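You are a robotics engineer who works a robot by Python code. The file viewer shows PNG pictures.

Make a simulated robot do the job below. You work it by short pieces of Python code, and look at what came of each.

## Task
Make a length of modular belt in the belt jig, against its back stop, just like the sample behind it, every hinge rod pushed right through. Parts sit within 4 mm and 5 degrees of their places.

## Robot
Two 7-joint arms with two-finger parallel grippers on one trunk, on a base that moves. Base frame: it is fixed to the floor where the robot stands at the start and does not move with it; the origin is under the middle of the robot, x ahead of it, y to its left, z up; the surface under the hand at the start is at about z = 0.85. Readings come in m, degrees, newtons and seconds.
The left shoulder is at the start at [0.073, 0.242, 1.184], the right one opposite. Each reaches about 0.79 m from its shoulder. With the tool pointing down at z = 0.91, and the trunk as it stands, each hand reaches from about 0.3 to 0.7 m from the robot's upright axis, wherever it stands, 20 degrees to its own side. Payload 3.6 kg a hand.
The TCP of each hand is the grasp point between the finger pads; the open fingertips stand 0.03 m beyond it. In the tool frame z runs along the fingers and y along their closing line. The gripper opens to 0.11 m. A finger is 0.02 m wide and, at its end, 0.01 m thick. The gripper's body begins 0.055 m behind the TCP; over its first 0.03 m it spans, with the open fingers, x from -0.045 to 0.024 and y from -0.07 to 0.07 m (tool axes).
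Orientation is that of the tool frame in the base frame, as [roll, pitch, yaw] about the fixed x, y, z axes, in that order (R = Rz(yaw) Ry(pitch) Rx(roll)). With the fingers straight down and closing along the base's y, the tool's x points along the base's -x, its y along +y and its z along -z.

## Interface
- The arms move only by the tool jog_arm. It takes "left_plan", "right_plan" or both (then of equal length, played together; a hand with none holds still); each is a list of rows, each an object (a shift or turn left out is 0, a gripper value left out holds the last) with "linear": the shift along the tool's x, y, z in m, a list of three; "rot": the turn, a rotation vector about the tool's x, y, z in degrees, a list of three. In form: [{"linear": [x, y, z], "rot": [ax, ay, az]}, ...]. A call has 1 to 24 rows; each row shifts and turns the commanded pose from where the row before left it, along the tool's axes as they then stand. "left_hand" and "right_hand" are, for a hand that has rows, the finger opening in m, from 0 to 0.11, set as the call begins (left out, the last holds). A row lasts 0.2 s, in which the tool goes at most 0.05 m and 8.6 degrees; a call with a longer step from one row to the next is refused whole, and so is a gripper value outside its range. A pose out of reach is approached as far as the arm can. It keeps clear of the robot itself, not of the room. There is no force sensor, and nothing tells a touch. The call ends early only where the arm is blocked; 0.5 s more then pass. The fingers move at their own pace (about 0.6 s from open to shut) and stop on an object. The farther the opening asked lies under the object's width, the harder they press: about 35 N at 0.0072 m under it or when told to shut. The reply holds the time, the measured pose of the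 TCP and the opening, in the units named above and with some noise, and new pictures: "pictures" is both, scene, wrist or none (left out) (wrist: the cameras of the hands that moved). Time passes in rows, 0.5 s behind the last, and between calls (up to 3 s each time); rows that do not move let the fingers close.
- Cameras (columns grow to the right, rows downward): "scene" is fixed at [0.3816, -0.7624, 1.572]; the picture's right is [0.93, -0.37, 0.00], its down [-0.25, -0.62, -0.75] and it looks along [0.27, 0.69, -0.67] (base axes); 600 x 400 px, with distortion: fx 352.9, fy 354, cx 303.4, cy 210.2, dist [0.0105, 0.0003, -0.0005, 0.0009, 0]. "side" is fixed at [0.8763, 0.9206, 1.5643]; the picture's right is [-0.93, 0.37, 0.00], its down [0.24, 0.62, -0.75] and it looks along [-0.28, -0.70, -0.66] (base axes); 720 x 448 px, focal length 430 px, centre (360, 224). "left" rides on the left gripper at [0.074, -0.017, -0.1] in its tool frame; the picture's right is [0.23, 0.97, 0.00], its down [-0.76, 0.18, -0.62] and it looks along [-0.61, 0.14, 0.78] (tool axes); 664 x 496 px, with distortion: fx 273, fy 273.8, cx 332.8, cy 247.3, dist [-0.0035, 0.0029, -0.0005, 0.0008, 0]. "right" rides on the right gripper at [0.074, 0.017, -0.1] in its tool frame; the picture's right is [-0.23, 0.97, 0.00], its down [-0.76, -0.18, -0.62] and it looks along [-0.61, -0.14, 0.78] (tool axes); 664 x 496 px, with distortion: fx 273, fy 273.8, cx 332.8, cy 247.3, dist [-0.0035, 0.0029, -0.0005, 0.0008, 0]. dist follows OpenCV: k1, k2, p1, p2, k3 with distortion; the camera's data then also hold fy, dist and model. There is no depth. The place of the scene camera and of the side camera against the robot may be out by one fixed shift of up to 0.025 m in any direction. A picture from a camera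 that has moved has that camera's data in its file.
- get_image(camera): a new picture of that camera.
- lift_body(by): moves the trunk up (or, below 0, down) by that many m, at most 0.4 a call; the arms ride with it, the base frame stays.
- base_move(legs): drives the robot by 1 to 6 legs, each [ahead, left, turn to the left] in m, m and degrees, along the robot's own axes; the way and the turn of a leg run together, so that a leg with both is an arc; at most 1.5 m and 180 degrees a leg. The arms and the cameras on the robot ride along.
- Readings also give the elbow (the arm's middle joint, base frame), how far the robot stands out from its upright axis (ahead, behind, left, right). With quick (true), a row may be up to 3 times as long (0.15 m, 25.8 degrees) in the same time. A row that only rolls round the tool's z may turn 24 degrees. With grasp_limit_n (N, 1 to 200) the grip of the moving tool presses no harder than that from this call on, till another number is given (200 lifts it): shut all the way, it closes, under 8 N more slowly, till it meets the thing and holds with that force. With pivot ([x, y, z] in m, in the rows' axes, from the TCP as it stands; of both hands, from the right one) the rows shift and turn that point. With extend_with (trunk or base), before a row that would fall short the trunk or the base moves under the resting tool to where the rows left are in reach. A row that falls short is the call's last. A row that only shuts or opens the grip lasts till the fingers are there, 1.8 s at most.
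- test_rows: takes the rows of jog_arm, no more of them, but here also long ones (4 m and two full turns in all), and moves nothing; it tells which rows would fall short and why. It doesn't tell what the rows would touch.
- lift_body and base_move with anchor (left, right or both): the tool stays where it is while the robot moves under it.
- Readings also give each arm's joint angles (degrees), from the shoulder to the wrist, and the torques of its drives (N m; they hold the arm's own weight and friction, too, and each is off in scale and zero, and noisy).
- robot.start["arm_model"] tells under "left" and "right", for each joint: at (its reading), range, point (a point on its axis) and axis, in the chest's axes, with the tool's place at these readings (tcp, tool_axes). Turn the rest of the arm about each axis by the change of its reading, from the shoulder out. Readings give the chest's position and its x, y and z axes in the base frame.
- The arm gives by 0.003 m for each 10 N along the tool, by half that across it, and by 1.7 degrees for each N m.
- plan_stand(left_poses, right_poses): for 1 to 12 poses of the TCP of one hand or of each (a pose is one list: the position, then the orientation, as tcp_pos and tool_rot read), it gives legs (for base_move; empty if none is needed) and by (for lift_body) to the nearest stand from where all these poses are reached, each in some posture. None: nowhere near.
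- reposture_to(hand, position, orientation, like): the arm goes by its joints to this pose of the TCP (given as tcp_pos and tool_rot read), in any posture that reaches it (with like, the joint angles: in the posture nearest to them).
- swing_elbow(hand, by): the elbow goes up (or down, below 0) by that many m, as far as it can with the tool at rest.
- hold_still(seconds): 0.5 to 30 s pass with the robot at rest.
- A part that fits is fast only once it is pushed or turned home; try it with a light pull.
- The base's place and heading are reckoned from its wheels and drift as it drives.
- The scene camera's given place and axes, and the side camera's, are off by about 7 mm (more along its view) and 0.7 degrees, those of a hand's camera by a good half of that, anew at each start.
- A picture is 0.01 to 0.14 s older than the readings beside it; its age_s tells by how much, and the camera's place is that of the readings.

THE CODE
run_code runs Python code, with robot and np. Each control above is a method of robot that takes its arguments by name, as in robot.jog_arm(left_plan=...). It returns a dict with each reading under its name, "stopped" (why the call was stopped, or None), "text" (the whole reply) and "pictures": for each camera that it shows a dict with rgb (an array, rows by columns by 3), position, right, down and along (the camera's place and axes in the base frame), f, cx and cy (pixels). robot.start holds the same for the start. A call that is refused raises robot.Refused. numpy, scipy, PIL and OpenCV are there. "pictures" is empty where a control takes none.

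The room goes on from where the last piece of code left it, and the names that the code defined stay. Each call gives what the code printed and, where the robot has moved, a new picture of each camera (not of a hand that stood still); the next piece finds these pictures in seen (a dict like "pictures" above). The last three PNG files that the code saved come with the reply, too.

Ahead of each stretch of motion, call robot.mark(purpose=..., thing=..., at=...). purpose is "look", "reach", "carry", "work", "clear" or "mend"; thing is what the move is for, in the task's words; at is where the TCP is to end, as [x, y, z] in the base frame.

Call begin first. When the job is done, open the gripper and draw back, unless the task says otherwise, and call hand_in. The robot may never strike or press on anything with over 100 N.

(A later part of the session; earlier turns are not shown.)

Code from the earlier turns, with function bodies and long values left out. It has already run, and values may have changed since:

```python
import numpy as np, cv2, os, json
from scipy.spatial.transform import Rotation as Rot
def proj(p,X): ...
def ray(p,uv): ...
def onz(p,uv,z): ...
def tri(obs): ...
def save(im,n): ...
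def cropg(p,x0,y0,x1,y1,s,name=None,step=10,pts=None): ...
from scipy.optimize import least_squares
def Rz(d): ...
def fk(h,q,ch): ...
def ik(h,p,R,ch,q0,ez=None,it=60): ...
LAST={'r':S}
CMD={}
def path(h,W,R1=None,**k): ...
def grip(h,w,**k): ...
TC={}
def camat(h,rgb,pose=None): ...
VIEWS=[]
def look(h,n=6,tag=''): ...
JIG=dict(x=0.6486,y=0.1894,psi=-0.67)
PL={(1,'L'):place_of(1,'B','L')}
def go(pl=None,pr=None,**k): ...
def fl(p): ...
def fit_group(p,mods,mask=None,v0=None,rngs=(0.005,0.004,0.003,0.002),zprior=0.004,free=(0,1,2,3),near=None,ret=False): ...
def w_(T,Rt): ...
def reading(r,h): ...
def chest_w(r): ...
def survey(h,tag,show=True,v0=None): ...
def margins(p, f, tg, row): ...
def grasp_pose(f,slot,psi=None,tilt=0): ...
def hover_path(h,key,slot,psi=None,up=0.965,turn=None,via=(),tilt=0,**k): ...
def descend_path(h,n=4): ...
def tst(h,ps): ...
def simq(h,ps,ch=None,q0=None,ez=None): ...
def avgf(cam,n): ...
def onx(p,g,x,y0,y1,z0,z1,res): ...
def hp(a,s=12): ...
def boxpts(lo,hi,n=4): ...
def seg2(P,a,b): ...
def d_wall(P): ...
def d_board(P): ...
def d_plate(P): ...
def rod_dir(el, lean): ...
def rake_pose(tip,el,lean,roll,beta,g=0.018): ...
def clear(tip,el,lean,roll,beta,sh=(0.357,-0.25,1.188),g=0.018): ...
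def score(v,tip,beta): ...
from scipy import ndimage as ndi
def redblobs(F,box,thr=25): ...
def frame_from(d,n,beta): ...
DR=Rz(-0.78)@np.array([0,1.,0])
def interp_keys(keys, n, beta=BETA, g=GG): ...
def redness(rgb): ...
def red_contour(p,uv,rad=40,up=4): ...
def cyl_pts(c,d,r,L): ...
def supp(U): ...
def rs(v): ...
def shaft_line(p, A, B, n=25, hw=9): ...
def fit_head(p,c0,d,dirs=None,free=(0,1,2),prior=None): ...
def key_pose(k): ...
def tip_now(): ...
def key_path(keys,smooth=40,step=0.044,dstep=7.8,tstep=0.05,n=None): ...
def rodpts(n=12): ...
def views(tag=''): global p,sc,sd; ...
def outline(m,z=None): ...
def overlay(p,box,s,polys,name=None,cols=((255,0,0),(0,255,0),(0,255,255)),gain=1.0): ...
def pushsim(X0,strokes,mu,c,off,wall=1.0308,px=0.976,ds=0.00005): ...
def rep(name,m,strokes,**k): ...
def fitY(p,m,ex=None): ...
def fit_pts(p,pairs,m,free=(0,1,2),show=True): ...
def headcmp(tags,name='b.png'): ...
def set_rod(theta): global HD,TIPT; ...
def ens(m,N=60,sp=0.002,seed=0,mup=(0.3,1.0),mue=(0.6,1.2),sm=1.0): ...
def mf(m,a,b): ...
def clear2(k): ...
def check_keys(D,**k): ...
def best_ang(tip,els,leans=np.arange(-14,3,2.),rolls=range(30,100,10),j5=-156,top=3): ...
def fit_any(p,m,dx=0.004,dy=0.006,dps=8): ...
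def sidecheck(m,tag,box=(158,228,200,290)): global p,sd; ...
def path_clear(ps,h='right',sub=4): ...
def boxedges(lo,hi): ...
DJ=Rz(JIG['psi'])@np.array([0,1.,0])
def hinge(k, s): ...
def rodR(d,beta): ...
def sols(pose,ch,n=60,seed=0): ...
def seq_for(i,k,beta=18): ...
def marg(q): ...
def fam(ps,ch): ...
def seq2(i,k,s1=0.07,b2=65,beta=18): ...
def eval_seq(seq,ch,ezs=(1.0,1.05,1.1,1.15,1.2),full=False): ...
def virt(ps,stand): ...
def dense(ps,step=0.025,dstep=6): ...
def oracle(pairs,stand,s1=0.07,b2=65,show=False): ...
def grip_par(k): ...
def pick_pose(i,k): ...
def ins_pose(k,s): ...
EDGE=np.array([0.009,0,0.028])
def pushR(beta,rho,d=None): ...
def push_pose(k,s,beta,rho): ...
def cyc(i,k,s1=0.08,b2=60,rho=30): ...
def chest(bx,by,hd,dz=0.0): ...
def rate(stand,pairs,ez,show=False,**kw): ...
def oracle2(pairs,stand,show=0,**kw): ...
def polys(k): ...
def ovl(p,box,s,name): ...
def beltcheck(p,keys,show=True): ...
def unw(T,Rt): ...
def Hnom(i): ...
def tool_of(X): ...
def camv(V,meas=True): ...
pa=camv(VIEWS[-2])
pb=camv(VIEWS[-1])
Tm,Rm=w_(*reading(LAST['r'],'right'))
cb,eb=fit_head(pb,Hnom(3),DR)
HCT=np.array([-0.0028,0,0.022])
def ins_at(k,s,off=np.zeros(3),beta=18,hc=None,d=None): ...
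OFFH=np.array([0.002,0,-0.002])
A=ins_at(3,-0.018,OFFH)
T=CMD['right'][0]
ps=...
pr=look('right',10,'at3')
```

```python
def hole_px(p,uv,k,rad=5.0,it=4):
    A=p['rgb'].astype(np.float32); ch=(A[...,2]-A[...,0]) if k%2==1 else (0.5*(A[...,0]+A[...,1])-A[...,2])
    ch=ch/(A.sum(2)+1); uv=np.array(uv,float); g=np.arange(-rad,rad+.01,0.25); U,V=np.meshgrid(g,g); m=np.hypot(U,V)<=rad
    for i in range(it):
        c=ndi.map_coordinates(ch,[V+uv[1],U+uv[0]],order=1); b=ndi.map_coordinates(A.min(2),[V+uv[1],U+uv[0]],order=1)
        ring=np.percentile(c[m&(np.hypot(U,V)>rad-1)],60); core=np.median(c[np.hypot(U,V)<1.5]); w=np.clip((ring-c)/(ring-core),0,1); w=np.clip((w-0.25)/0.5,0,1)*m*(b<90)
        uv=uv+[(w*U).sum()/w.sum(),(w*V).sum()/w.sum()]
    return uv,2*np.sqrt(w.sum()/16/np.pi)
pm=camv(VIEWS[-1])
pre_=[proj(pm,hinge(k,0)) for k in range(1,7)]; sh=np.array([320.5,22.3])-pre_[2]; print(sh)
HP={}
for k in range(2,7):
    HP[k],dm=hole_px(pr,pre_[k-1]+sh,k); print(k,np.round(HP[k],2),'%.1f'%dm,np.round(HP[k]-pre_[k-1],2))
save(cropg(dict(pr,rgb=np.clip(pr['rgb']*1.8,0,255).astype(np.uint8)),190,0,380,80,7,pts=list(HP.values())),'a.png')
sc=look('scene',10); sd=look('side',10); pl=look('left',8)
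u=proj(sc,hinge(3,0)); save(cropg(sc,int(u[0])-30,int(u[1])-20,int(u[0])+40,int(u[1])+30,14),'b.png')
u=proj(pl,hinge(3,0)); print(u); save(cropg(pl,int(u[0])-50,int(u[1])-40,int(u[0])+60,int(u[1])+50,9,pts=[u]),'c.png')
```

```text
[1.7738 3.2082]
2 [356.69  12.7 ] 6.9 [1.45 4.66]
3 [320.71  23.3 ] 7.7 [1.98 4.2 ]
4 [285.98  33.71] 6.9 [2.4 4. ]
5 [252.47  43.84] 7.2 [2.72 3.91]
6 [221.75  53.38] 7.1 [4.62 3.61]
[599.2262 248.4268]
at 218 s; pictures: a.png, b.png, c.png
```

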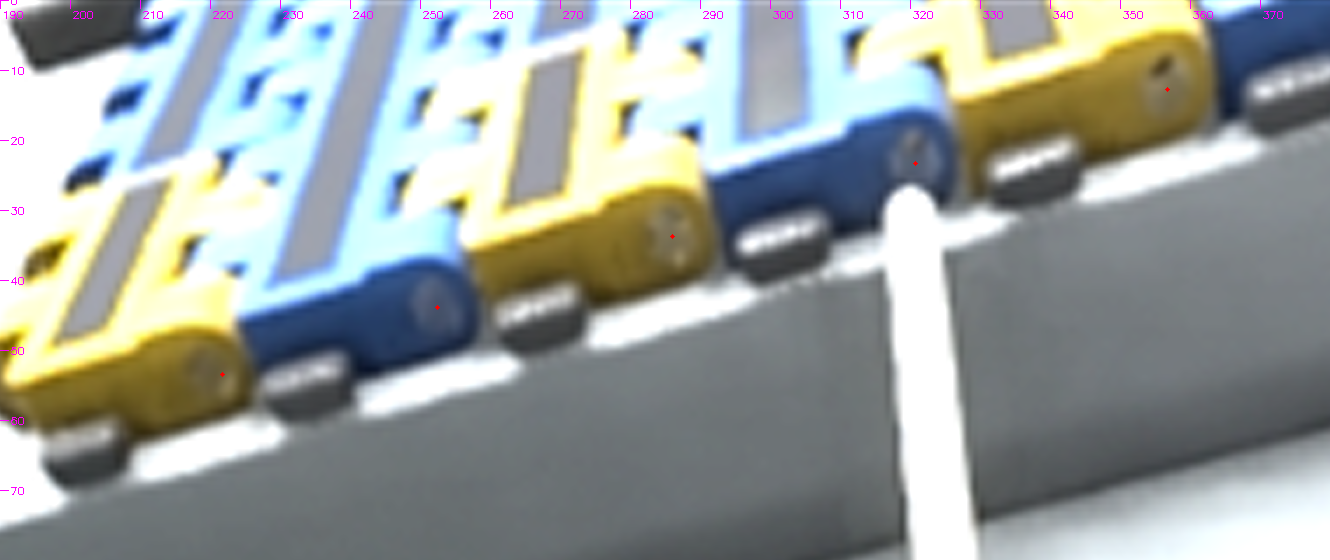

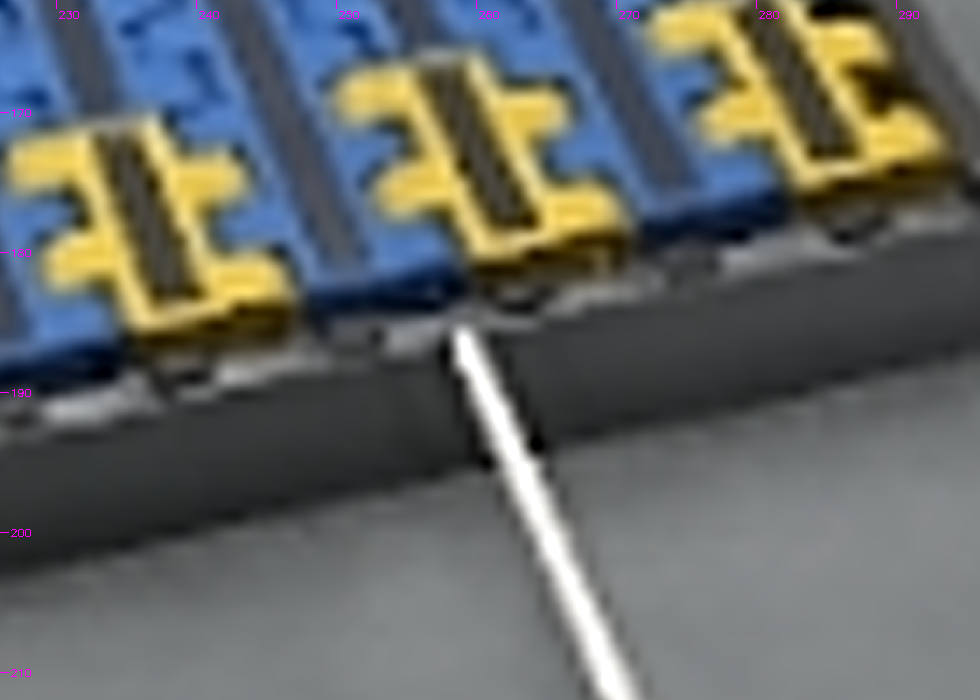

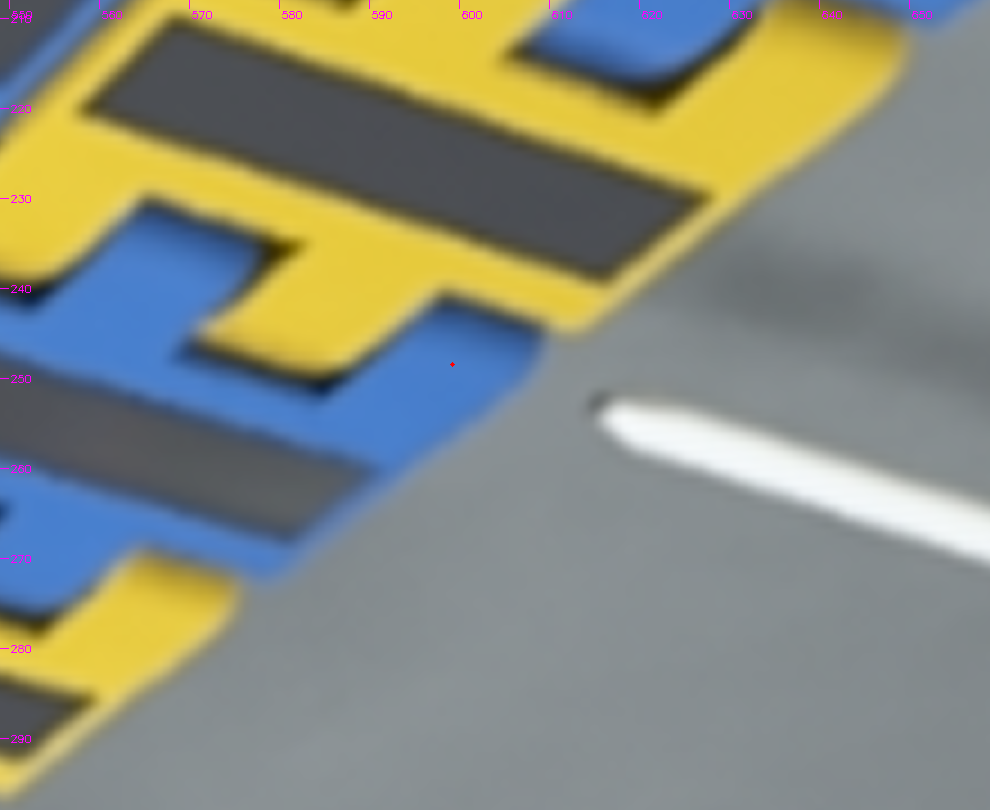

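```python
def shiftcam(p,v,c0):
    # camera expressed in the belt's (map) frame: undo the group's motion v about c0
    R=Rz(-np.degrees(v[3])); q=dict(p); q['position']=R@(p['position']-c0-v[:3])+c0
    for a in('right','down','along'): q[a]=R@p[a]
    return q
def reg_strips(p,keys,free=(0,1,2,3),v0=None,rngs=(0.003,0.002,0.0015,0.0015)):
    v,app,info=fit_group(p,[PL[k] for k in keys],free=free,v0=v0,rngs=rngs); c0=np.array([PL[keys[0]]['x'],PL[keys[0]]['y'],0])
    print('reg',np.round(v[:3]*1000,2),'%.2f'%np.degrees(v[3]),info); return shiftcam(p,v,c0),v
plr,vL=reg_strips(pl,[(3,'R'),(4,'R'),(5,'R'),(6,'R')],free=(0,1,3),v0=[0,-0.002,-0.002,0])
def reg_holes(p,HP,bias=(0,-0.6)):
    ks=list(HP); X=np.array([hinge(k,0) for k in ks]); U=np.array([HP[k] for k in ks])+bias
    def cam(v): return shiftcam(p,v,X.mean(0))
    s=least_squares(lambda v:np.r_[(proj(cam(v),X)-U).ravel()/0.3,v[:3]/0.004,v[3]/0.004],np.zeros(4),x_scale=1e-3,loss='soft_l1')
    print('holes',np.round(s.x[:3]*1000,2),'%.2f'%np.degrees(s.x[3]),np.round(s.fun[:-4]*0.3,2)); return cam(s.x),s.x
prr,vR=reg_holes(pm,{k:HP[k] for k in (2,3,4,5)})
L1=shaft_line(pr,*onz(pm,[[320.3,36],[333,180]],0.8985)); L2=shaft_line(pl,*onz(plr,[[626,257.2],[660,268.3]],0.9005),n=12,hw=7)
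print(np.round(L1[::4],2)); print(np.round(L2[::2],2))
def plane(p,L):
    v=ray(p,L[:,:2]); n=np.linalg.svd(v)[2][-1]; return n,n@p['position']
tip,rr=tri([(prr,np.array([319.7,28.2])),(plr,np.array([615.5,253.6]))]); print(tip,rr)
def hrel(k,X): return np.round((np.array(X)-hinge(k,0))@Rz(JIG['psi'])*1000,2)
print('tip rel hole',hrel(3,tip))
Tm,Rm=w_(*reading(LAST['r'],'right')); 
hd_=Tm+Rm@HCT; hd_=Rz(-np.degrees(vR[3]))@(hd_-hinge(3.5,0)-vR[:3])+hinge(3.5,0); print('head rel',hrel(3,hd_),np.linalg.norm(tip-hd_))
overlay(dict(prr),(270,0,370,60),11,[np.array([hinge(k,0)+0.004*np.array([np.cos(a),0,np.sin(a)]) for a in np.linspace(0,6.28,24)]) for k in(2,3,4)]+[polys((3,'R')),polys((4,'R')),polys((5,'R'))],'a.png',cols=[(255,0,0)]*6,gain=1.4);
```

```text
reg [ 1.18 -2.51 -2.  ] 0.15 n[66, 124, 66, 112] ends[22, 30, 22, 21] rms0.12
holes [ 1.17  1.28 -3.8 ] -0.02 [ 0.05 -0.15 -0.04  0.08 -0.04  0.08  0.01 -0.03]
[[320.44  36.02   6.3  252.01  47.67]
 [322.92  60.13   7.4  253.    79.99]
 [325.35  84.25   8.   253.    61.76]
 [327.48 108.39   8.   253.51  41.74]
 [329.36 132.54   7.9  254.    14.09]
 [331.29 156.69   7.7  254.     2.53]
 [333.23 180.84   7.1  254.     4.61]]
[[625.16 256.59   5.9  242.92  38.5 ]
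 [631.39 258.53   5.9  242.58  40.35]
 [637.58 260.56   5.7  242.37  38.91]
 [643.78 262.59   5.9  241.95  38.05]
 [649.97 264.63   5.7  241.86  37.9 ]
 [656.19 266.56   5.9  240.98  37.88]]
[0.5506 0.0585 0.9021] [array([-0., -0.]), array([ 0., -0.])]
tip rel hole [ -1.45 -18.66   1.64]
head rel [  -1.66 -256.55    2.35] 0.23788670191128128
at 218 s; pictures: a.png
```

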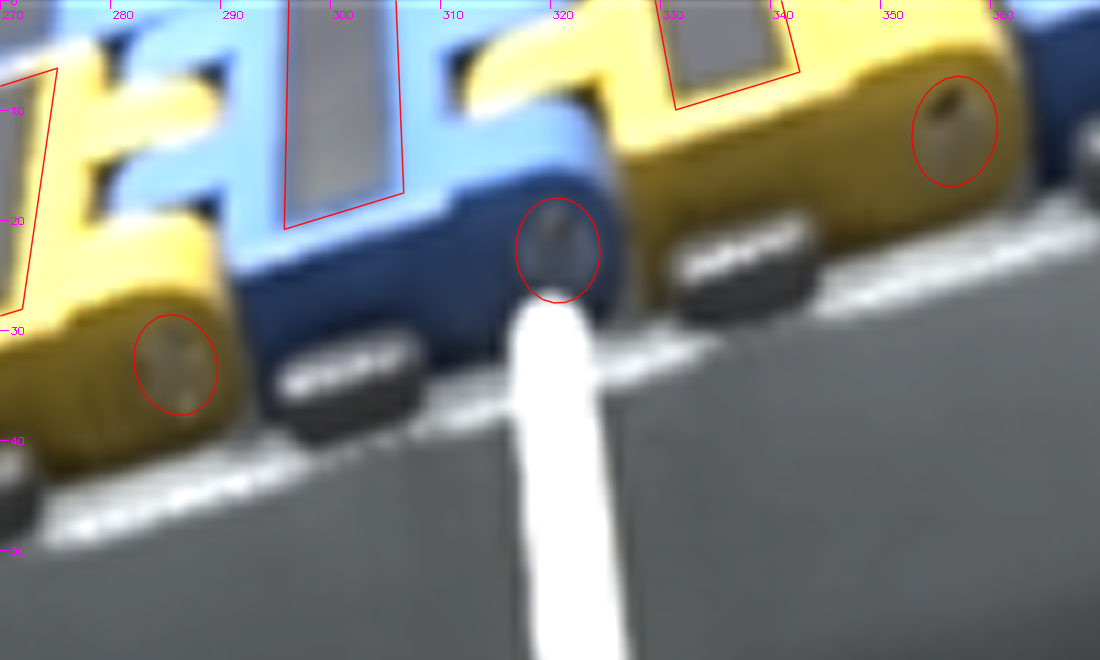

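```python
RJ=Rz(JIG['psi'])
def tip_px(p,guess,d2):
    # apex of the white rod along image direction d2 (pointing to the tip)
    g=p['rgb'].astype(np.float32).min(2); d2=np.array(d2,float)/np.linalg.norm(d2); n=np.array([-d2[1],d2[0]])
    o=np.arange(-6,6.01,0.1); cs=[]
    for s_ in (5,7,9,11,13):
        c=np.array(guess)-s_*d2; U=c+o[:,None]*n; pr_=ndi.map_coordinates(g,[U[:,1],U[:,0]],order=1); w=np.clip((pr_-150)/60,0,1); cs.append([s_,(w*o).sum()/w.sum()])
    cs=np.array(cs); c=np.array(guess)+n*cs[:,1].mean(); U=c+o[:,None]*d2; pr_=ndi.map_coordinates(g,[U[:,1],U[:,0]],order=1)
    i=np.argmax(pr_<150); return U[i]
TIPU=tip_px(pr,[319.7,28],[-0.1,-1]); print(TIPU)
TIPT=(tip-prr['position'])@np.array([prr['right'],prr['down'],prr['along']]).T; print(TIPT,np.linalg.norm(TIPT))
T,R=CMD['right']; tg=T+RJ@np.array([0.0009,0.0135,-0.0015])
robot.mark(purpose='work',thing='hinge rod',at=fl(tg))
go(None,path('right',[tg],R,n=2))
def tipcheck(k,tu=None,left=True,sh=None,dist=None,show=True):
    pr=look('right',10,'tip%d'%k); pm=camv(VIEWS[-1]); pm=shiftcam(pm,VR0,hinge(3.5,0))
    HP={}
    for j in range(0,7):
        u=proj(pm,hinge(j,0))+[0,0.6]
        if j!=k and abs(j-k)<=2 and u[1]>5.5: HP[j],dm=hole_px(pr,u,j)
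    prr,vR=reg_holes(pm,HP)
    tu=tip_px(pr,TIPU if tu is None else tu,[-0.1,-1]); u=tu+[0.1,1.2]
    X=prr['position']+ray(prr,u)[0]*(dist or np.linalg.norm(TIPT)); print('tip px',np.round(tu,2),'rel (right cam)',hrel(k,X))
    if show: overlay(prr,(int(tu[0])-50,0,int(tu[0])+50,55),10,[np.array([hinge(j,0)+0.004*np.array([np.cos(a),0,np.sin(a)]) for a in np.linspace(0,6.28,24)]) for j in(k-1,k,k+1)],'a.png',cols=[(255,0,0)]*6,gain=1.4)
    print('torques',LAST['r']['right_joint torques'])
    return prr,X,u
VR0=vR.copy()
prr,X,u=tipcheck(3)
pl=look('left',8); plr,vL=reg_strips(pl,[(3,'R'),(4,'R'),(5,'R'),(6,'R')],free=(0,1,3),v0=vL)
u=proj(plr,hinge(3,0)); save(cropg(pl,int(u[0])-30,int(u[1])-20,int(u[0])+60,int(u[1])+35,11,pts=[u,proj(plr,X)]),'c.png')
```

```text
[319.5715  27.2089]
[-0.0133 -0.218   0.2724] 0.3491662052660592
t218.6 right [ 0.5504 -0.183   0.9069] d [-1.7  0.9  0.4] dr [ 0.01  0.05 -0.01] w 0.0102 q [-31.9, 44.4, 16.3, 126.0, -82.1, 55.2, -92.2]
holes [-0.72  1.21 -0.73] 0.06 [ 0.03  0.17  0.13 -0.01 -0.17 -0.17]
tip px [319.59  27.31] rel (right cam) [ 0.54 -4.77  0.47]
torques [-0.65, 4.38, 5.75, 3.92, 0.87, -0.08, -0.03]
reg [ 1.   -2.95 -2.  ] 0.14 n[66, 124, 66, 112] ends[22, 30, 22, 21] rms0.11
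at 219 s; pictures: scene, right, side, a.png, c.png
```

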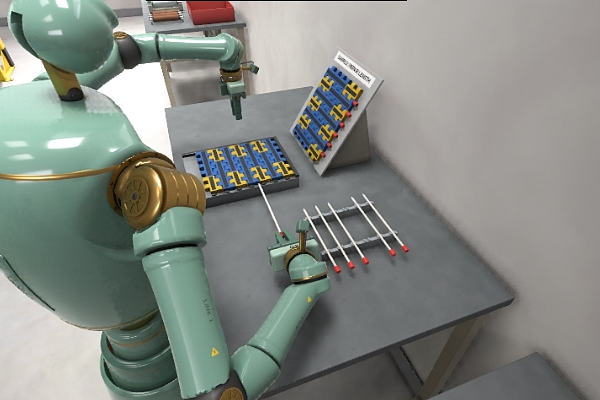

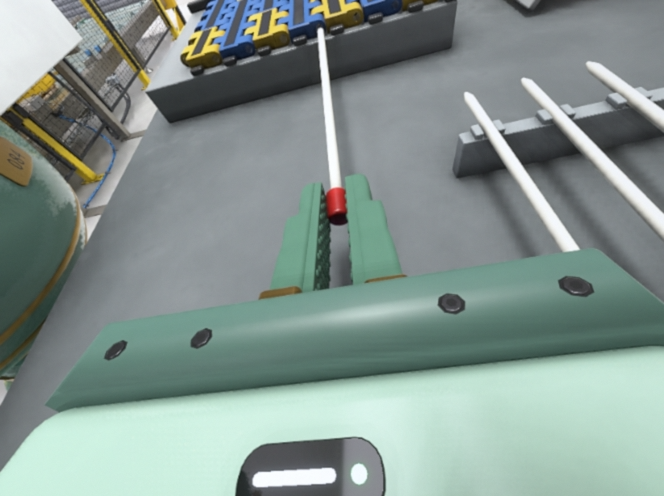

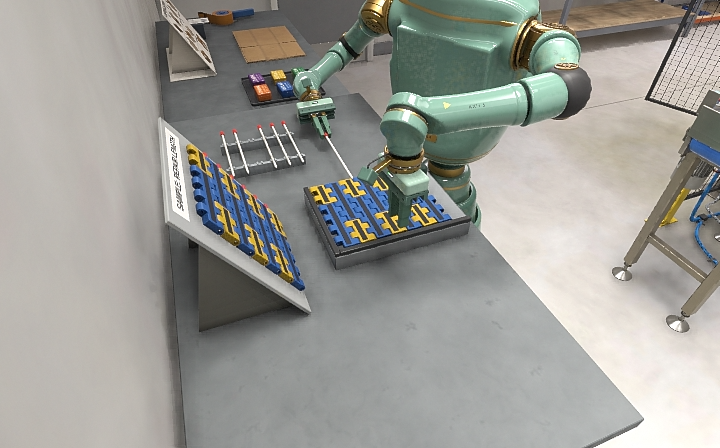

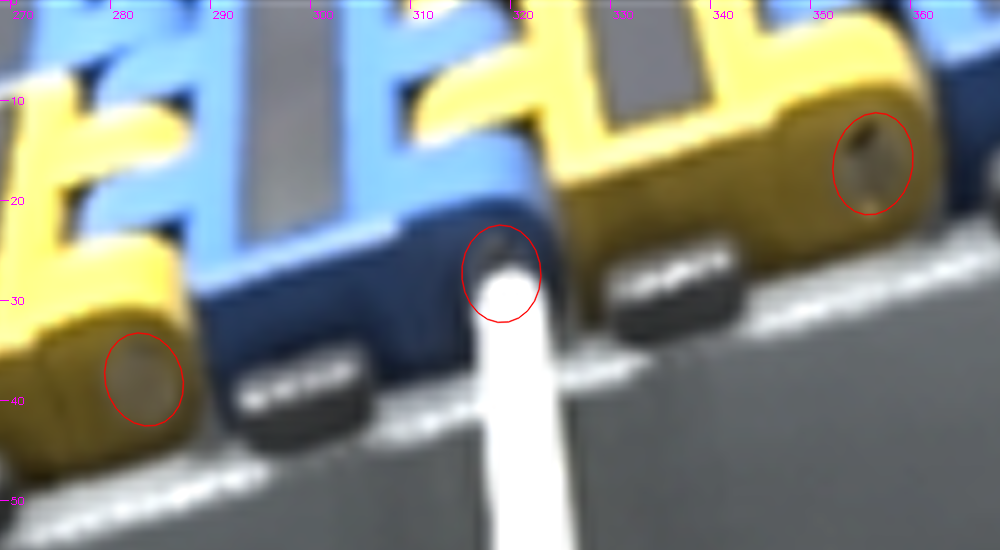

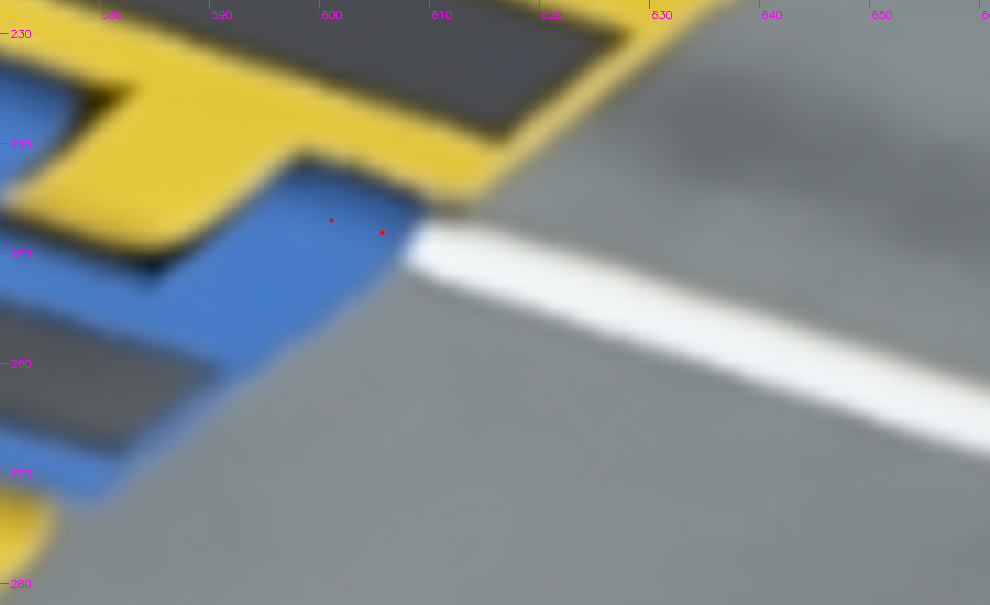

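```python
def wrench(r,h='right'):
    ch=chest_w(r); T,Rt,pts,axs=fk(h,r[h+'_joint angles'],ch); return np.vstack([np.cross(axs,T-pts).T,axs.T])
tau0=np.array(LAST['r']['right_joint torques'])
def force():
    r=LAST['r']; J=wrench(r); dt=np.array(r['right_joint torques'])-tau0
    W=np.diag(1/np.array([.6,.6,.4,.4,.1,.1,.08])); f=np.linalg.lstsq(W@J[:3].T,W@dt,rcond=None)[0]; print('dtau',np.round(dt,2),'F on env',np.round(f,1),'per N along y',np.round(J[1],2))
T,R=CMD['right']; tg=T+RJ@np.array([-0.0003,0.027,-0.0003])
robot.mark(purpose='work',thing='hinge rod',at=fl(tg))
go(None,path('right',[tg],R,n=4)); force()
pr=look('right',6); save(cropg(pr,250,0,400,230,4.5),'a.png')
pl=look('left',6); save(cropg(pl,480,130,664,330,5),'c.png')
```

```text
t219.8 right [ 0.5512 -0.1574  0.9057] d [-0.9 -0.4 -0.4] dr [-0.04  0.15  0.04] w 0.0102 q [-27.0, 44.9, 10.2, 126.8, -86.1, 51.2, -86.1]
dtau [ 0.51  0.1  -0.41  0.15 -0.13 -0.09  0.01] F on env [ 0.7  3.2 -1.5] per N along y [ 0.14 -0.07 -0.14  0.19  0.04 -0.   -0.  ]
at 220 s; pictures: scene, right, side, a.png, c.png
```

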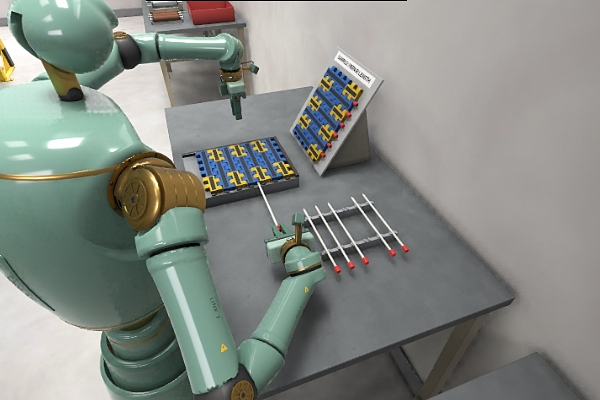

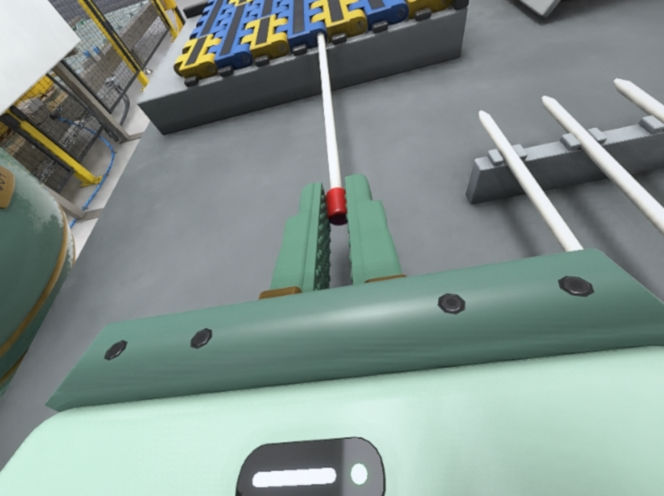

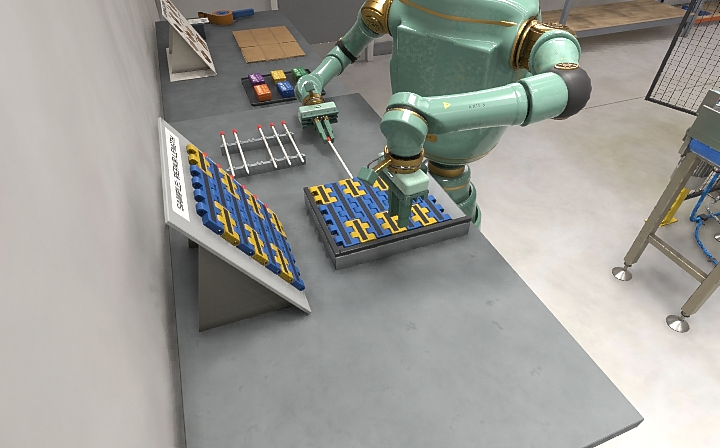

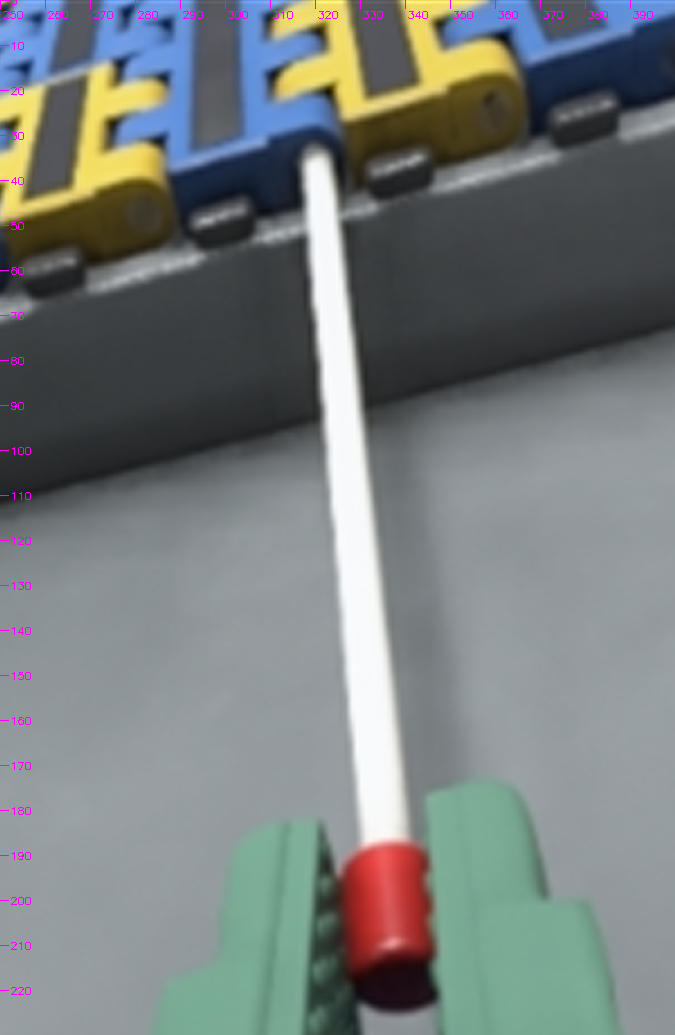

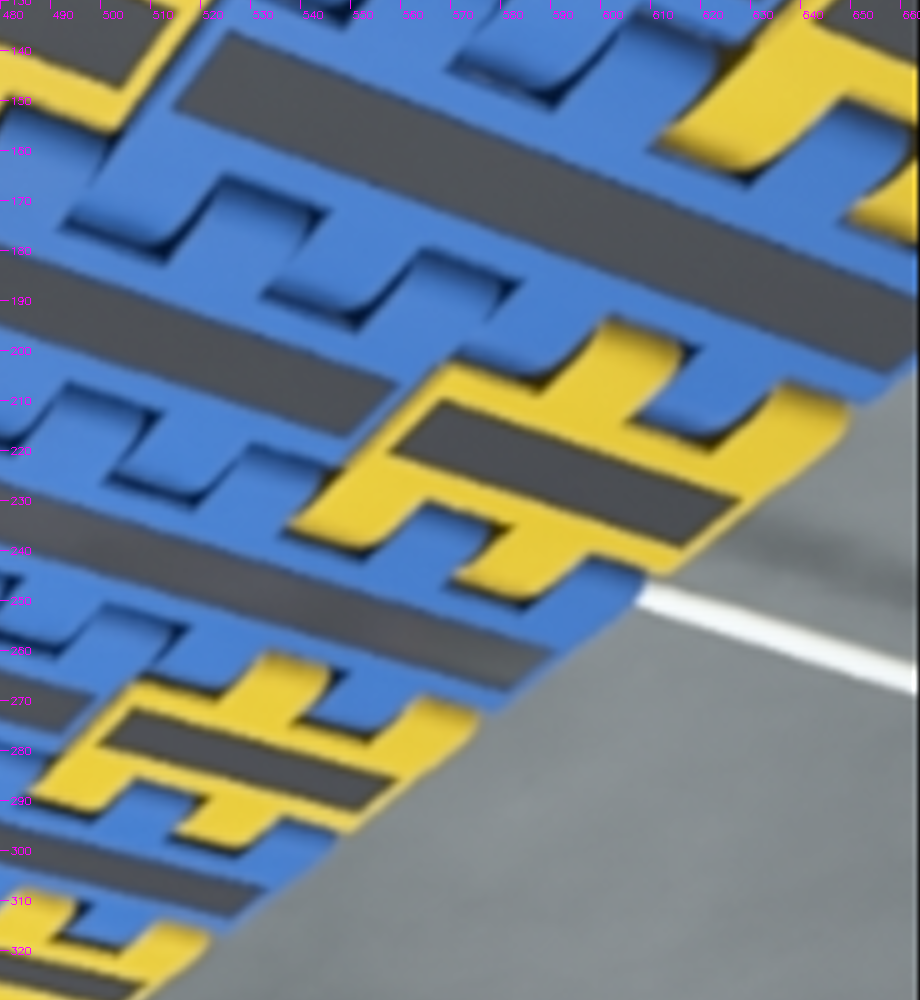

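```python
T,R=CMD['right']; S0=0.0215
ps=[(T+DJ*s,R) for s in np.arange(0.02,0.21,0.02)]
print(np.round(simq('right',ps))); tst('right',ps)
hd0=T+R@HCT
def held_at(ds,rho):
    Rr=Rot.from_rotvec(DJ*np.radians(rho)).as_matrix()@R; return hd0+DJ*ds-Rr@HCT,Rr
for rho in (15,-15):
    ps=[held_at(s,rho*min(1,s/0.1)) for s in np.arange(0.02,0.21,0.02)]
    print(rho); print(np.round(simq('right',ps))); tst('right',ps)
```

```text
[[ -23.   45.    5.  127.  -90.   49.  -81.    0.]
 [ -18.   45.    1.  127.  -94.   46.  -76.    0.]
 [ -14.   45.   -4.  127.  -98.   45.  -71.    0.]
 [  -9.   43.   -9.  127. -103.   44.  -66.    0.]
 [  -5.   42.  -13.  126. -109.   44.  -61.    0.]
 [  -1.   39.  -16.  125. -114.   45.  -57.    0.]
 [   3.   37.  -19.  124. -118.   46.  -54.    0.]
 [   6.   34.  -22.  123. -123.   47.  -51.    0.]
 [   9.   31.  -25.  121. -127.   47.  -49.    0.]
 [  11.   28.  -27.  119. -130.   48.  -48.    0.]]
test: every row is in reach
15
[[ -22.   46.    5.  127.  -89.   49.  -79.    0.]
 [ -17.   46.    0.  126.  -92.   48.  -72.    0.]
 [ -12.   45.   -5.  125.  -95.   48.  -66.    0.]
 [  -7.   44.   -9.  124.  -98.   48.  -60.    0.]
 [  -2.   42.  -13.  123. -101.   48.  -54.    0.]
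 [   2.   40.  -17.  122. -106.   48.  -50.    0.]
 [   5.   38.  -20.  121. -110.   48.  -47.    0.]
 [   9.   36.  -23.  120. -114.   49.  -44.    0.]
 [  12.   33.  -26.  118. -117.   49.  -42.    0.]
 [  14.   30.  -28.  116. -120.   49.  -40.    0.]]
test: every row is in reach
-15
[[ -23.   45.    6.  128.  -90.   48.  -83.    0.]
 [ -19.   44.    1.  128.  -96.   44.  -80.    0.]
 [ -16.   44.   -4.  129. -102.   42.  -76.    0.]
 [ -12.   42.   -8.  129. -108.   40.  -73.    0.]
 [  -8.   40.  -12.  129. -115.   40.  -70.    0.]
 [  -4.   37.  -16.  128. -121.   41.  -66.    0.]
 [  -1.   34.  -18.  126. -126.   43.  -63.    0.]
 [   2.   31.  -21.  125. -131.   44.  -61.    0.]
 [   5.   28.  -23.  123. -135.   46.  -60.    0.]
 [   8.   25.  -25.  121. -138.   47.  -58.    0.]]
test: every row is in reach
at 220 s; pictures: scene, side
```

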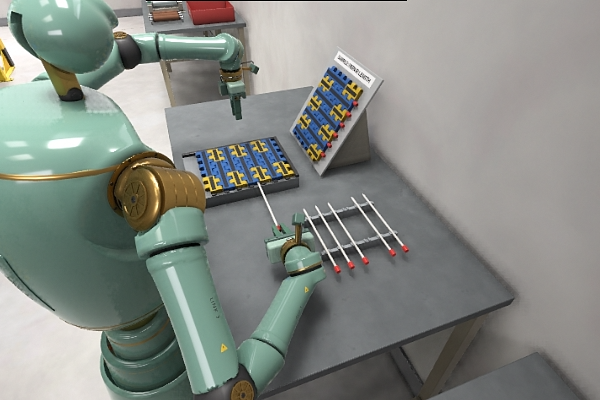

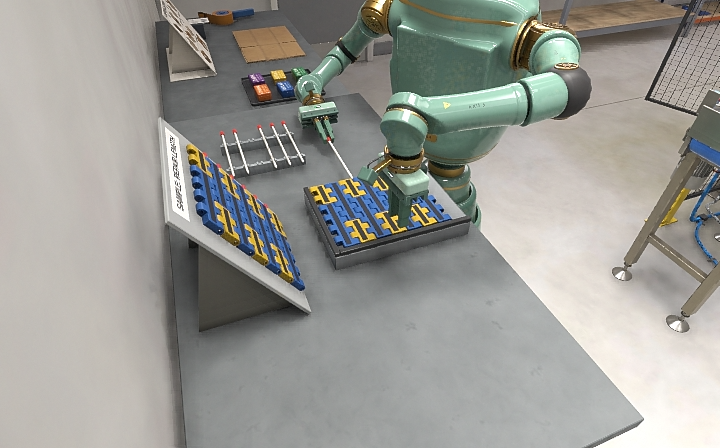

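```python
def elbows(ps):
    Q=simq('right',ps); ch=chest_w(LAST['r']); return np.array([fk('right',q[:7],ch)[2][3] for q in Q])
T,R=CMD['right']
print(np.round(elbows([(T+DJ*s,R) for s in np.arange(0.02,0.23,0.02)])[::2],3))
def headcheck(k,hc=None,show=True,rng=2):
    pr=look('right',8,'in%d'%k); pm=shiftcam(camv(VIEWS[-1]),VR0,hinge(3.5,0)); HP={}
    for j in range(0,7):
        u=proj(pm,hinge(j,0))+[0,0.6]; sc_=np.linalg.norm(proj(pm,hinge(j,0)+[0.004,0,0])-proj(pm,hinge(j,0)))
        if j!=k and j not in DONE and abs(j-k)<=rng and u[1]>5.5: HP[j],dm=hole_px(pr,u,j,rad=1.3*sc_)
    prr,vR=reg_holes(pm,HP)
    T,R=CMD['right']; Rc=np.array([TC['right'][a] for a in('right','down','along')]); Rw=np.array([prr[a] for a in('right','down','along')])
    X=prr['position']+Rw.T@(Rc@((HCT if hc is None else hc)-TC['right']['position'])); h=hrel(k,X); print('head rel',h,'s=%.1f'%(h[1]+236.5))
    if show:
        u=proj(prr,hinge(k,0)); overlay(prr,(int(u[0])-110,max(0,int(u[1])-70),int(u[0])+110,240),5,[np.array([hinge(j,0)+0.004*np.array([np.cos(a),0,np.sin(a)]) for a in np.linspace(0,6.28,24)]) for j in(k-1,k,k+1)]+[np.array([hinge(k,0),X])],'a.png',cols=[(255,0,0)]*3+[(0,255,0)],gain=1.2)
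    return prr,h
DONE=[]
prr,h=headcheck(3,show=False)
tg=T+DJ*0.10+RJ@np.array([-h[0]*1e-3*0.7,0,-h[2]*1e-3*0.7])
robot.mark(purpose='work',thing='hinge rod',at=fl(tg))
go(None,path('right',[tg],R,step=0.014)); force(); print(LAST['r']['right_elbow'])
prr,h=headcheck(3)
pl=look('left',6); save(cropg(pl,380,100,664,340,4),'c.png')
```

```text
[[ 0.355 -0.53   0.986]
 [ 0.378 -0.51   0.969]
 [ 0.397 -0.482  0.949]
 [ 0.41  -0.448  0.93 ]
 [ 0.42  -0.41   0.914]
 [ 0.428 -0.371  0.903]]
holes [ 0.26 -1.88 -0.03] 0.11 [-0.05  0.51  0.09 -0.13  0.1  -0.02 -0.16 -0.17]
head rel [  -0.11 -213.84   -0.39] s=22.7
t222.1 right [ 0.5524 -0.0571  0.9062] d [-1.  -0.2 -0.3] dr [-0.06  0.09 -0.03] w 0.0102 q [-5.4, 41.1, -12.4, 126.5, -109.2, 44.6, -61.2]
dtau [ 2.76 -1.49 -0.88  0.76 -0.16 -0.35 -0.09] F on env [ 2.2 11.2 -1.7] per N along y [ 0.14 -0.18 -0.12  0.12  0.03 -0.02 -0.  ]
[0.3875, -0.4845, 0.9475]
holes [ 0.71 -3.15  0.12] 0.61 [-0.11  0.04  0.55  0.83 -0.35 -0.44  0.06 -0.11]
head rel [  -1.39 -112.29   -0.13] s=124.2
at 222 s; pictures: scene, right, side, a.png, c.png
```

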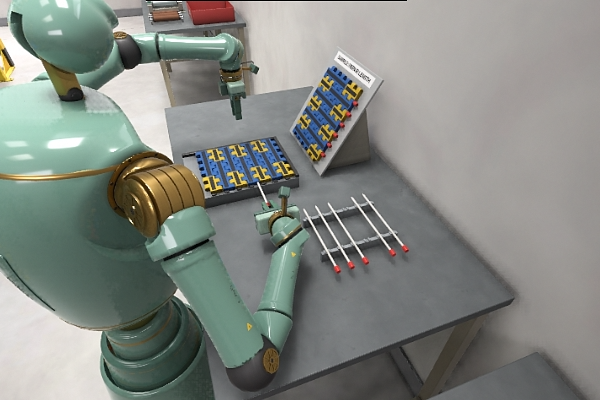

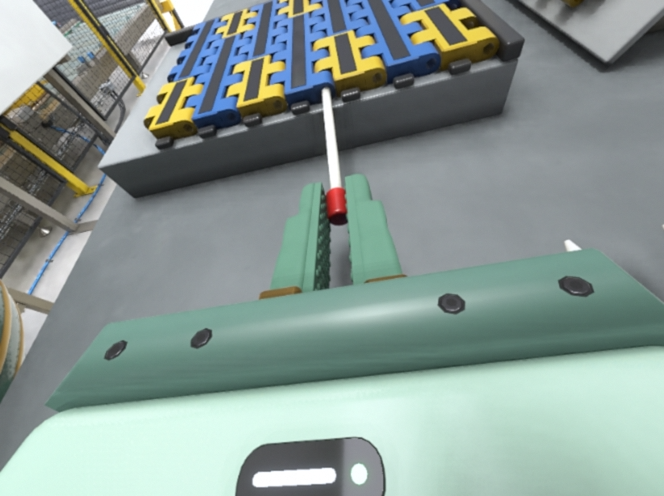

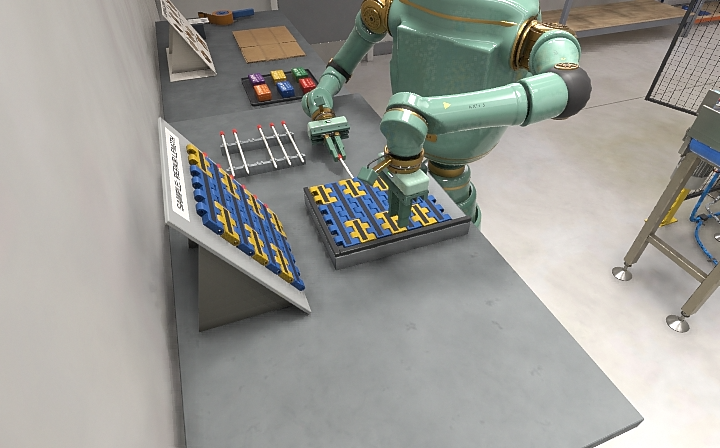

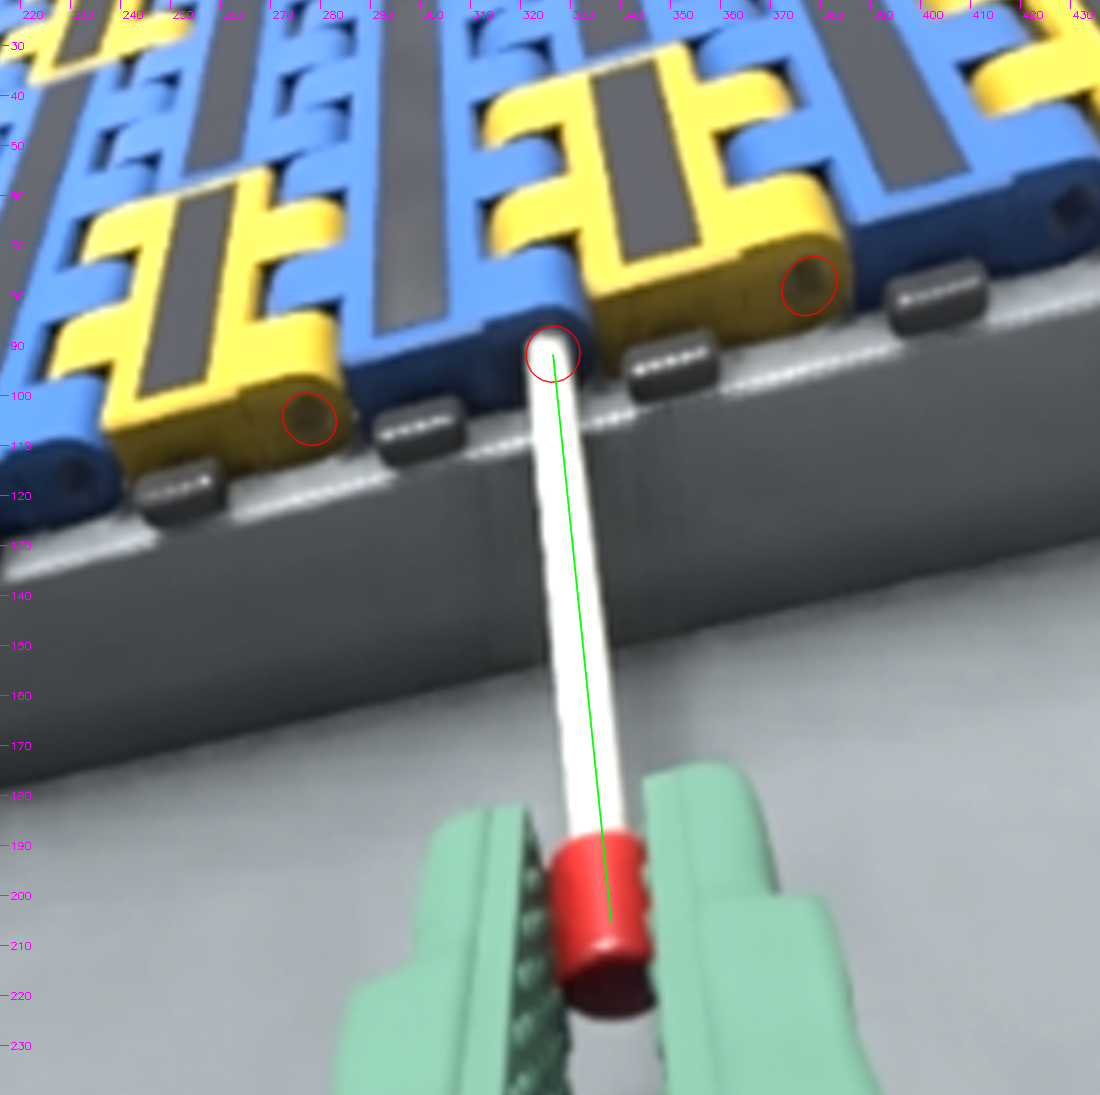

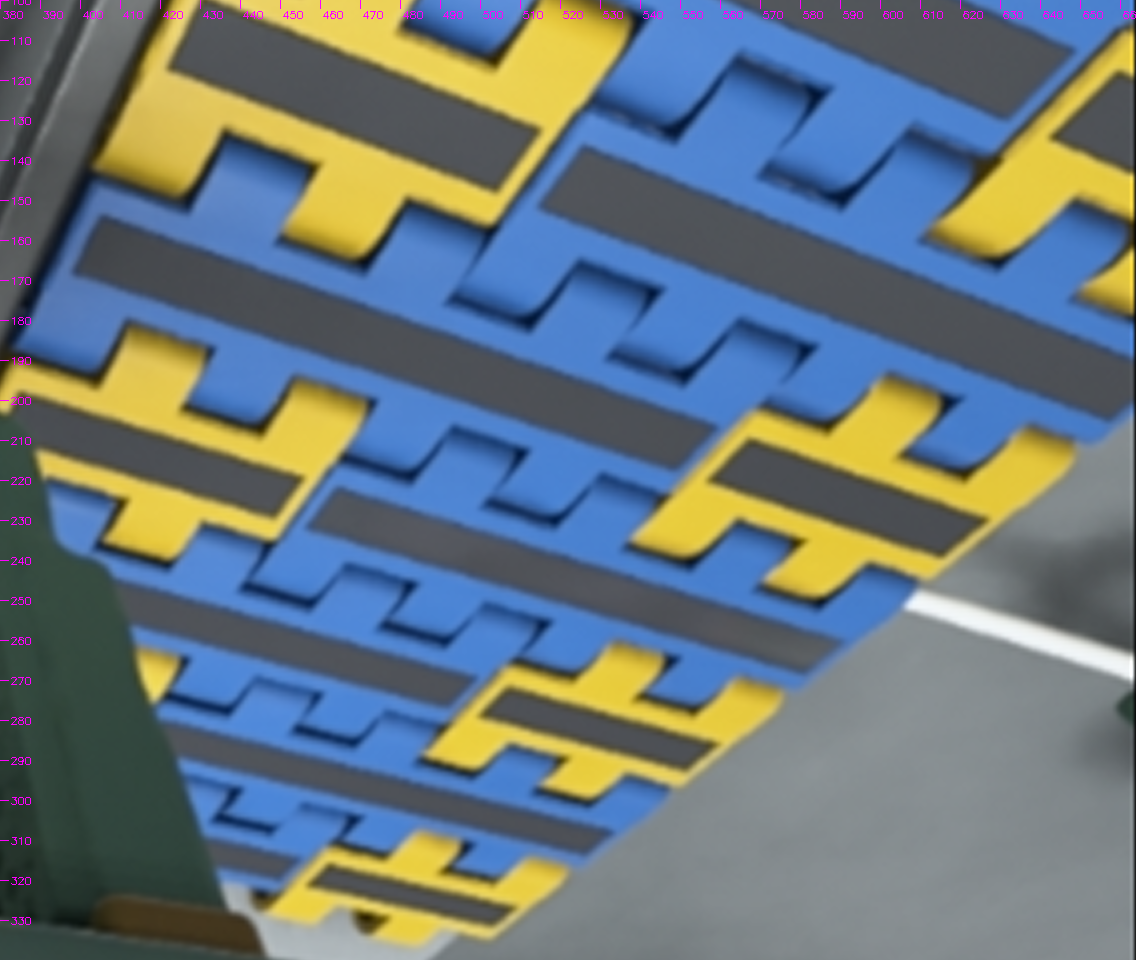

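```python
T,R=CMD['right']; r=LAST['r']; ch=chest_w(r); q=np.array(r['right_joint angles'])
for ds in (0,0.1):
    print('ds',ds); qq=simq('right',dense([(T,R),(T+DJ*ds,R)]))[-1,:7]
    for ez in (0.93,0.96,0.99,1.02,1.05,1.1):
        qq,e,el=ik('right',T+DJ*ds,R,ch,qq,ez); print('  ',np.round(qq),np.round(el,3))
for b2,rho in ((35,0),(45,0),(60,0),(45,20),(60,20),(60,40),(45,-20)):
    ps=dense([(T,R),push_pose(3,0.116,18+(b2-18)*0.4,rho*0.5),push_pose(3,0.12,b2,rho),push_pose(3,0.229,b2,rho)])
    Q=simq('right',ps); E=elbows(ps); print(b2,rho,'minJ6',Q[:,5].min().round(),'end',np.round(Q[-1]),'elbow',np.round(E[-1],3),E[:,2].min().round(3))
```

```text
ds 0
   [  -7.   35.   -8.  126. -113.   53.  -65.] [ 0.374 -0.463  0.93 ]
   [  -4.   45.  -16.  126. -107.   40.  -59.] [ 0.409 -0.49   0.96 ]
   [   1.   54.  -25.  126. -101.   29.  -54.] [ 0.441 -0.504  0.99 ]
   [  9.  61. -36. 126. -95.  18. -51.] [ 0.472 -0.511  1.02 ]
   [ 22.  67. -53. 126. -88.   8. -50.] [ 0.501 -0.51   1.05 ]
   [ 57.  71. -94. 126. -92.  -9. -31.] [ 0.546 -0.494  1.1  ]
ds 0.1
   [  17.   36.  -35.  119. -128.   39.  -38.] [ 0.458 -0.409  0.93 ]
   [  25.   43.  -47.  119. -130.   28.  -24.] [ 0.495 -0.421  0.96 ]
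   [  35.   48.  -60.  119. -138.   20.   -6.] [ 0.526 -0.425  0.99 ]
   [  46.   51.  -74.  119. -159.   14.   23.] [ 0.553 -0.422  1.02 ]
   [ 58.  52. -88. 119. 165.  13.  65.] [ 0.576 -0.413  1.05 ]
   [  78.   50. -112.  119.  124.   21.  109.] [ 0.607 -0.388  1.1  ]
35 0 minJ6 45.0 end [  21.   32.  -33.  125. -150.   69.  -32.    0.] elbow [ 0.471 -0.385  0.928] 0.928
45 0 minJ6 45.0 end [  31.   33.  -40.  125. -157.   83.  -28.    0.] elbow [ 0.506 -0.365  0.945] 0.945
60 0 minJ6 45.0 end [  46.   30.  -50.  121. -162.  103.  -27.    0.] elbow [ 0.552 -0.323  0.977] 0.948
45 20 minJ6 45.0 end [  35.   34.  -38.  116. -133.   81.  -27.    0.] elbow [ 0.522 -0.365  0.957] 0.948
60 20 minJ6 45.0 end [  48.   32.  -47.  110. -137.   98.  -28.    0.] elbow [ 0.561 -0.326  0.987] 0.948
60 40 minJ6 45.0 end [  49.   30.  -45.   96. -118.   99.  -33.    0.] elbow [ 0.562 -0.319  0.987] 0.948
45 -20 minJ6 45.0 end [ 23.  28. -40. 131. 178.  87. -38.   0.] elbow [ 0.466 -0.358  0.917] 0.917
at 222 s; pictures: none, as the robot has not moved
```

```python
T,R=CMD['right']; HD0=T+R@HCT; END0=HD0-0.0075*DJ
def edge_pose(E,beta,rho): R_=pushR(beta,rho); return E-R_@EDGE,R_
def repitch(E1,b1=60,rho=25,b0=18,n=7):
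    T,R=CMD['right']; E0=T+R@EDGE; out=[]; w=np.ones(n); w[0]=w[-1]=0.5; c=np.cumsum(w)/w.sum()
    for a in c:
        e=min(1,a*1.5); out.append(edge_pose(E0+(E1-E0)*e,b0+(b1-b0)*a,rho*a))
    return out
E1=END0-0.007*DJ+[0,0,-0.0005]
ps=repitch(E1,n=8); print(np.round(simq('right',ps))); print(elbows(ps)[:,2])
robot.mark(purpose='work',thing='hinge rod',at=fl(ps[-1][0]))
grip('right',0.018)
go(None,ps); print(LAST['r']['right_elbow'],LAST['r']['right_joint torques'])
pr=look('right',8,'push3'); pm=camv(VIEWS[-1])
c,e=fit_head(pm,HD0,DJ); Tm,Rm=w_(*reading(LAST['r'],'right')); print('head',c,e,'end - edge',np.round((c-0.0075*DJ-(Tm+Rm@EDGE))*1000,1))
save(cropg(pr,200,0,480,280,3.5),'a.png')
```

```text
[[  -4.   43.  -13.  127. -113.   47.  -56.    0.]
 [  -1.   46.  -14.  129. -119.   53.  -46.    0.]
 [   4.   48.  -16.  129. -122.   60.  -40.    0.]
 [   9.   50.  -19.  129. -123.   67.  -37.    0.]
 [  16.   52.  -22.  127. -123.   75.  -35.    0.]
 [  23.   52.  -27.  125. -123.   83.  -34.    0.]
 [  31.   51.  -32.  121. -122.   91.  -34.    0.]
 [  34.   50.  -35.  119. -122.   95.  -35.    0.]]
[0.9528 0.9625 0.9719 0.9814 0.9903 0.9968 1.0028 1.0059]
t222.6 right [ 0.5525 -0.056   0.906 ] d [-0.9  0.9 -0.4] dr [-0.05  0.16  0.03] w 0.0184 q [-5.3, 41.1, -12.5, 126.4, -109.1, 44.6, -61.2]
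t224.7 right [ 0.5615 -0.0737  0.9134] d [-0.1 -0.4 -0.9] dr [0.01 0.18 0.12] w 0.0184 q [34.4, 50.2, -35.4, 119.3, -121.8, 94.7, -35.1]
[0.531, -0.4444, 1.0097] [5.91, 2.84, 6.95, 2.89, 0.56, -0.22, -0.04]
head [ 0.5524 -0.0358  0.8935] 0.2810791764728004 end - edge [-1.   8.5 -2.1]
at 225 s; pictures: scene, right, side, a.png
```

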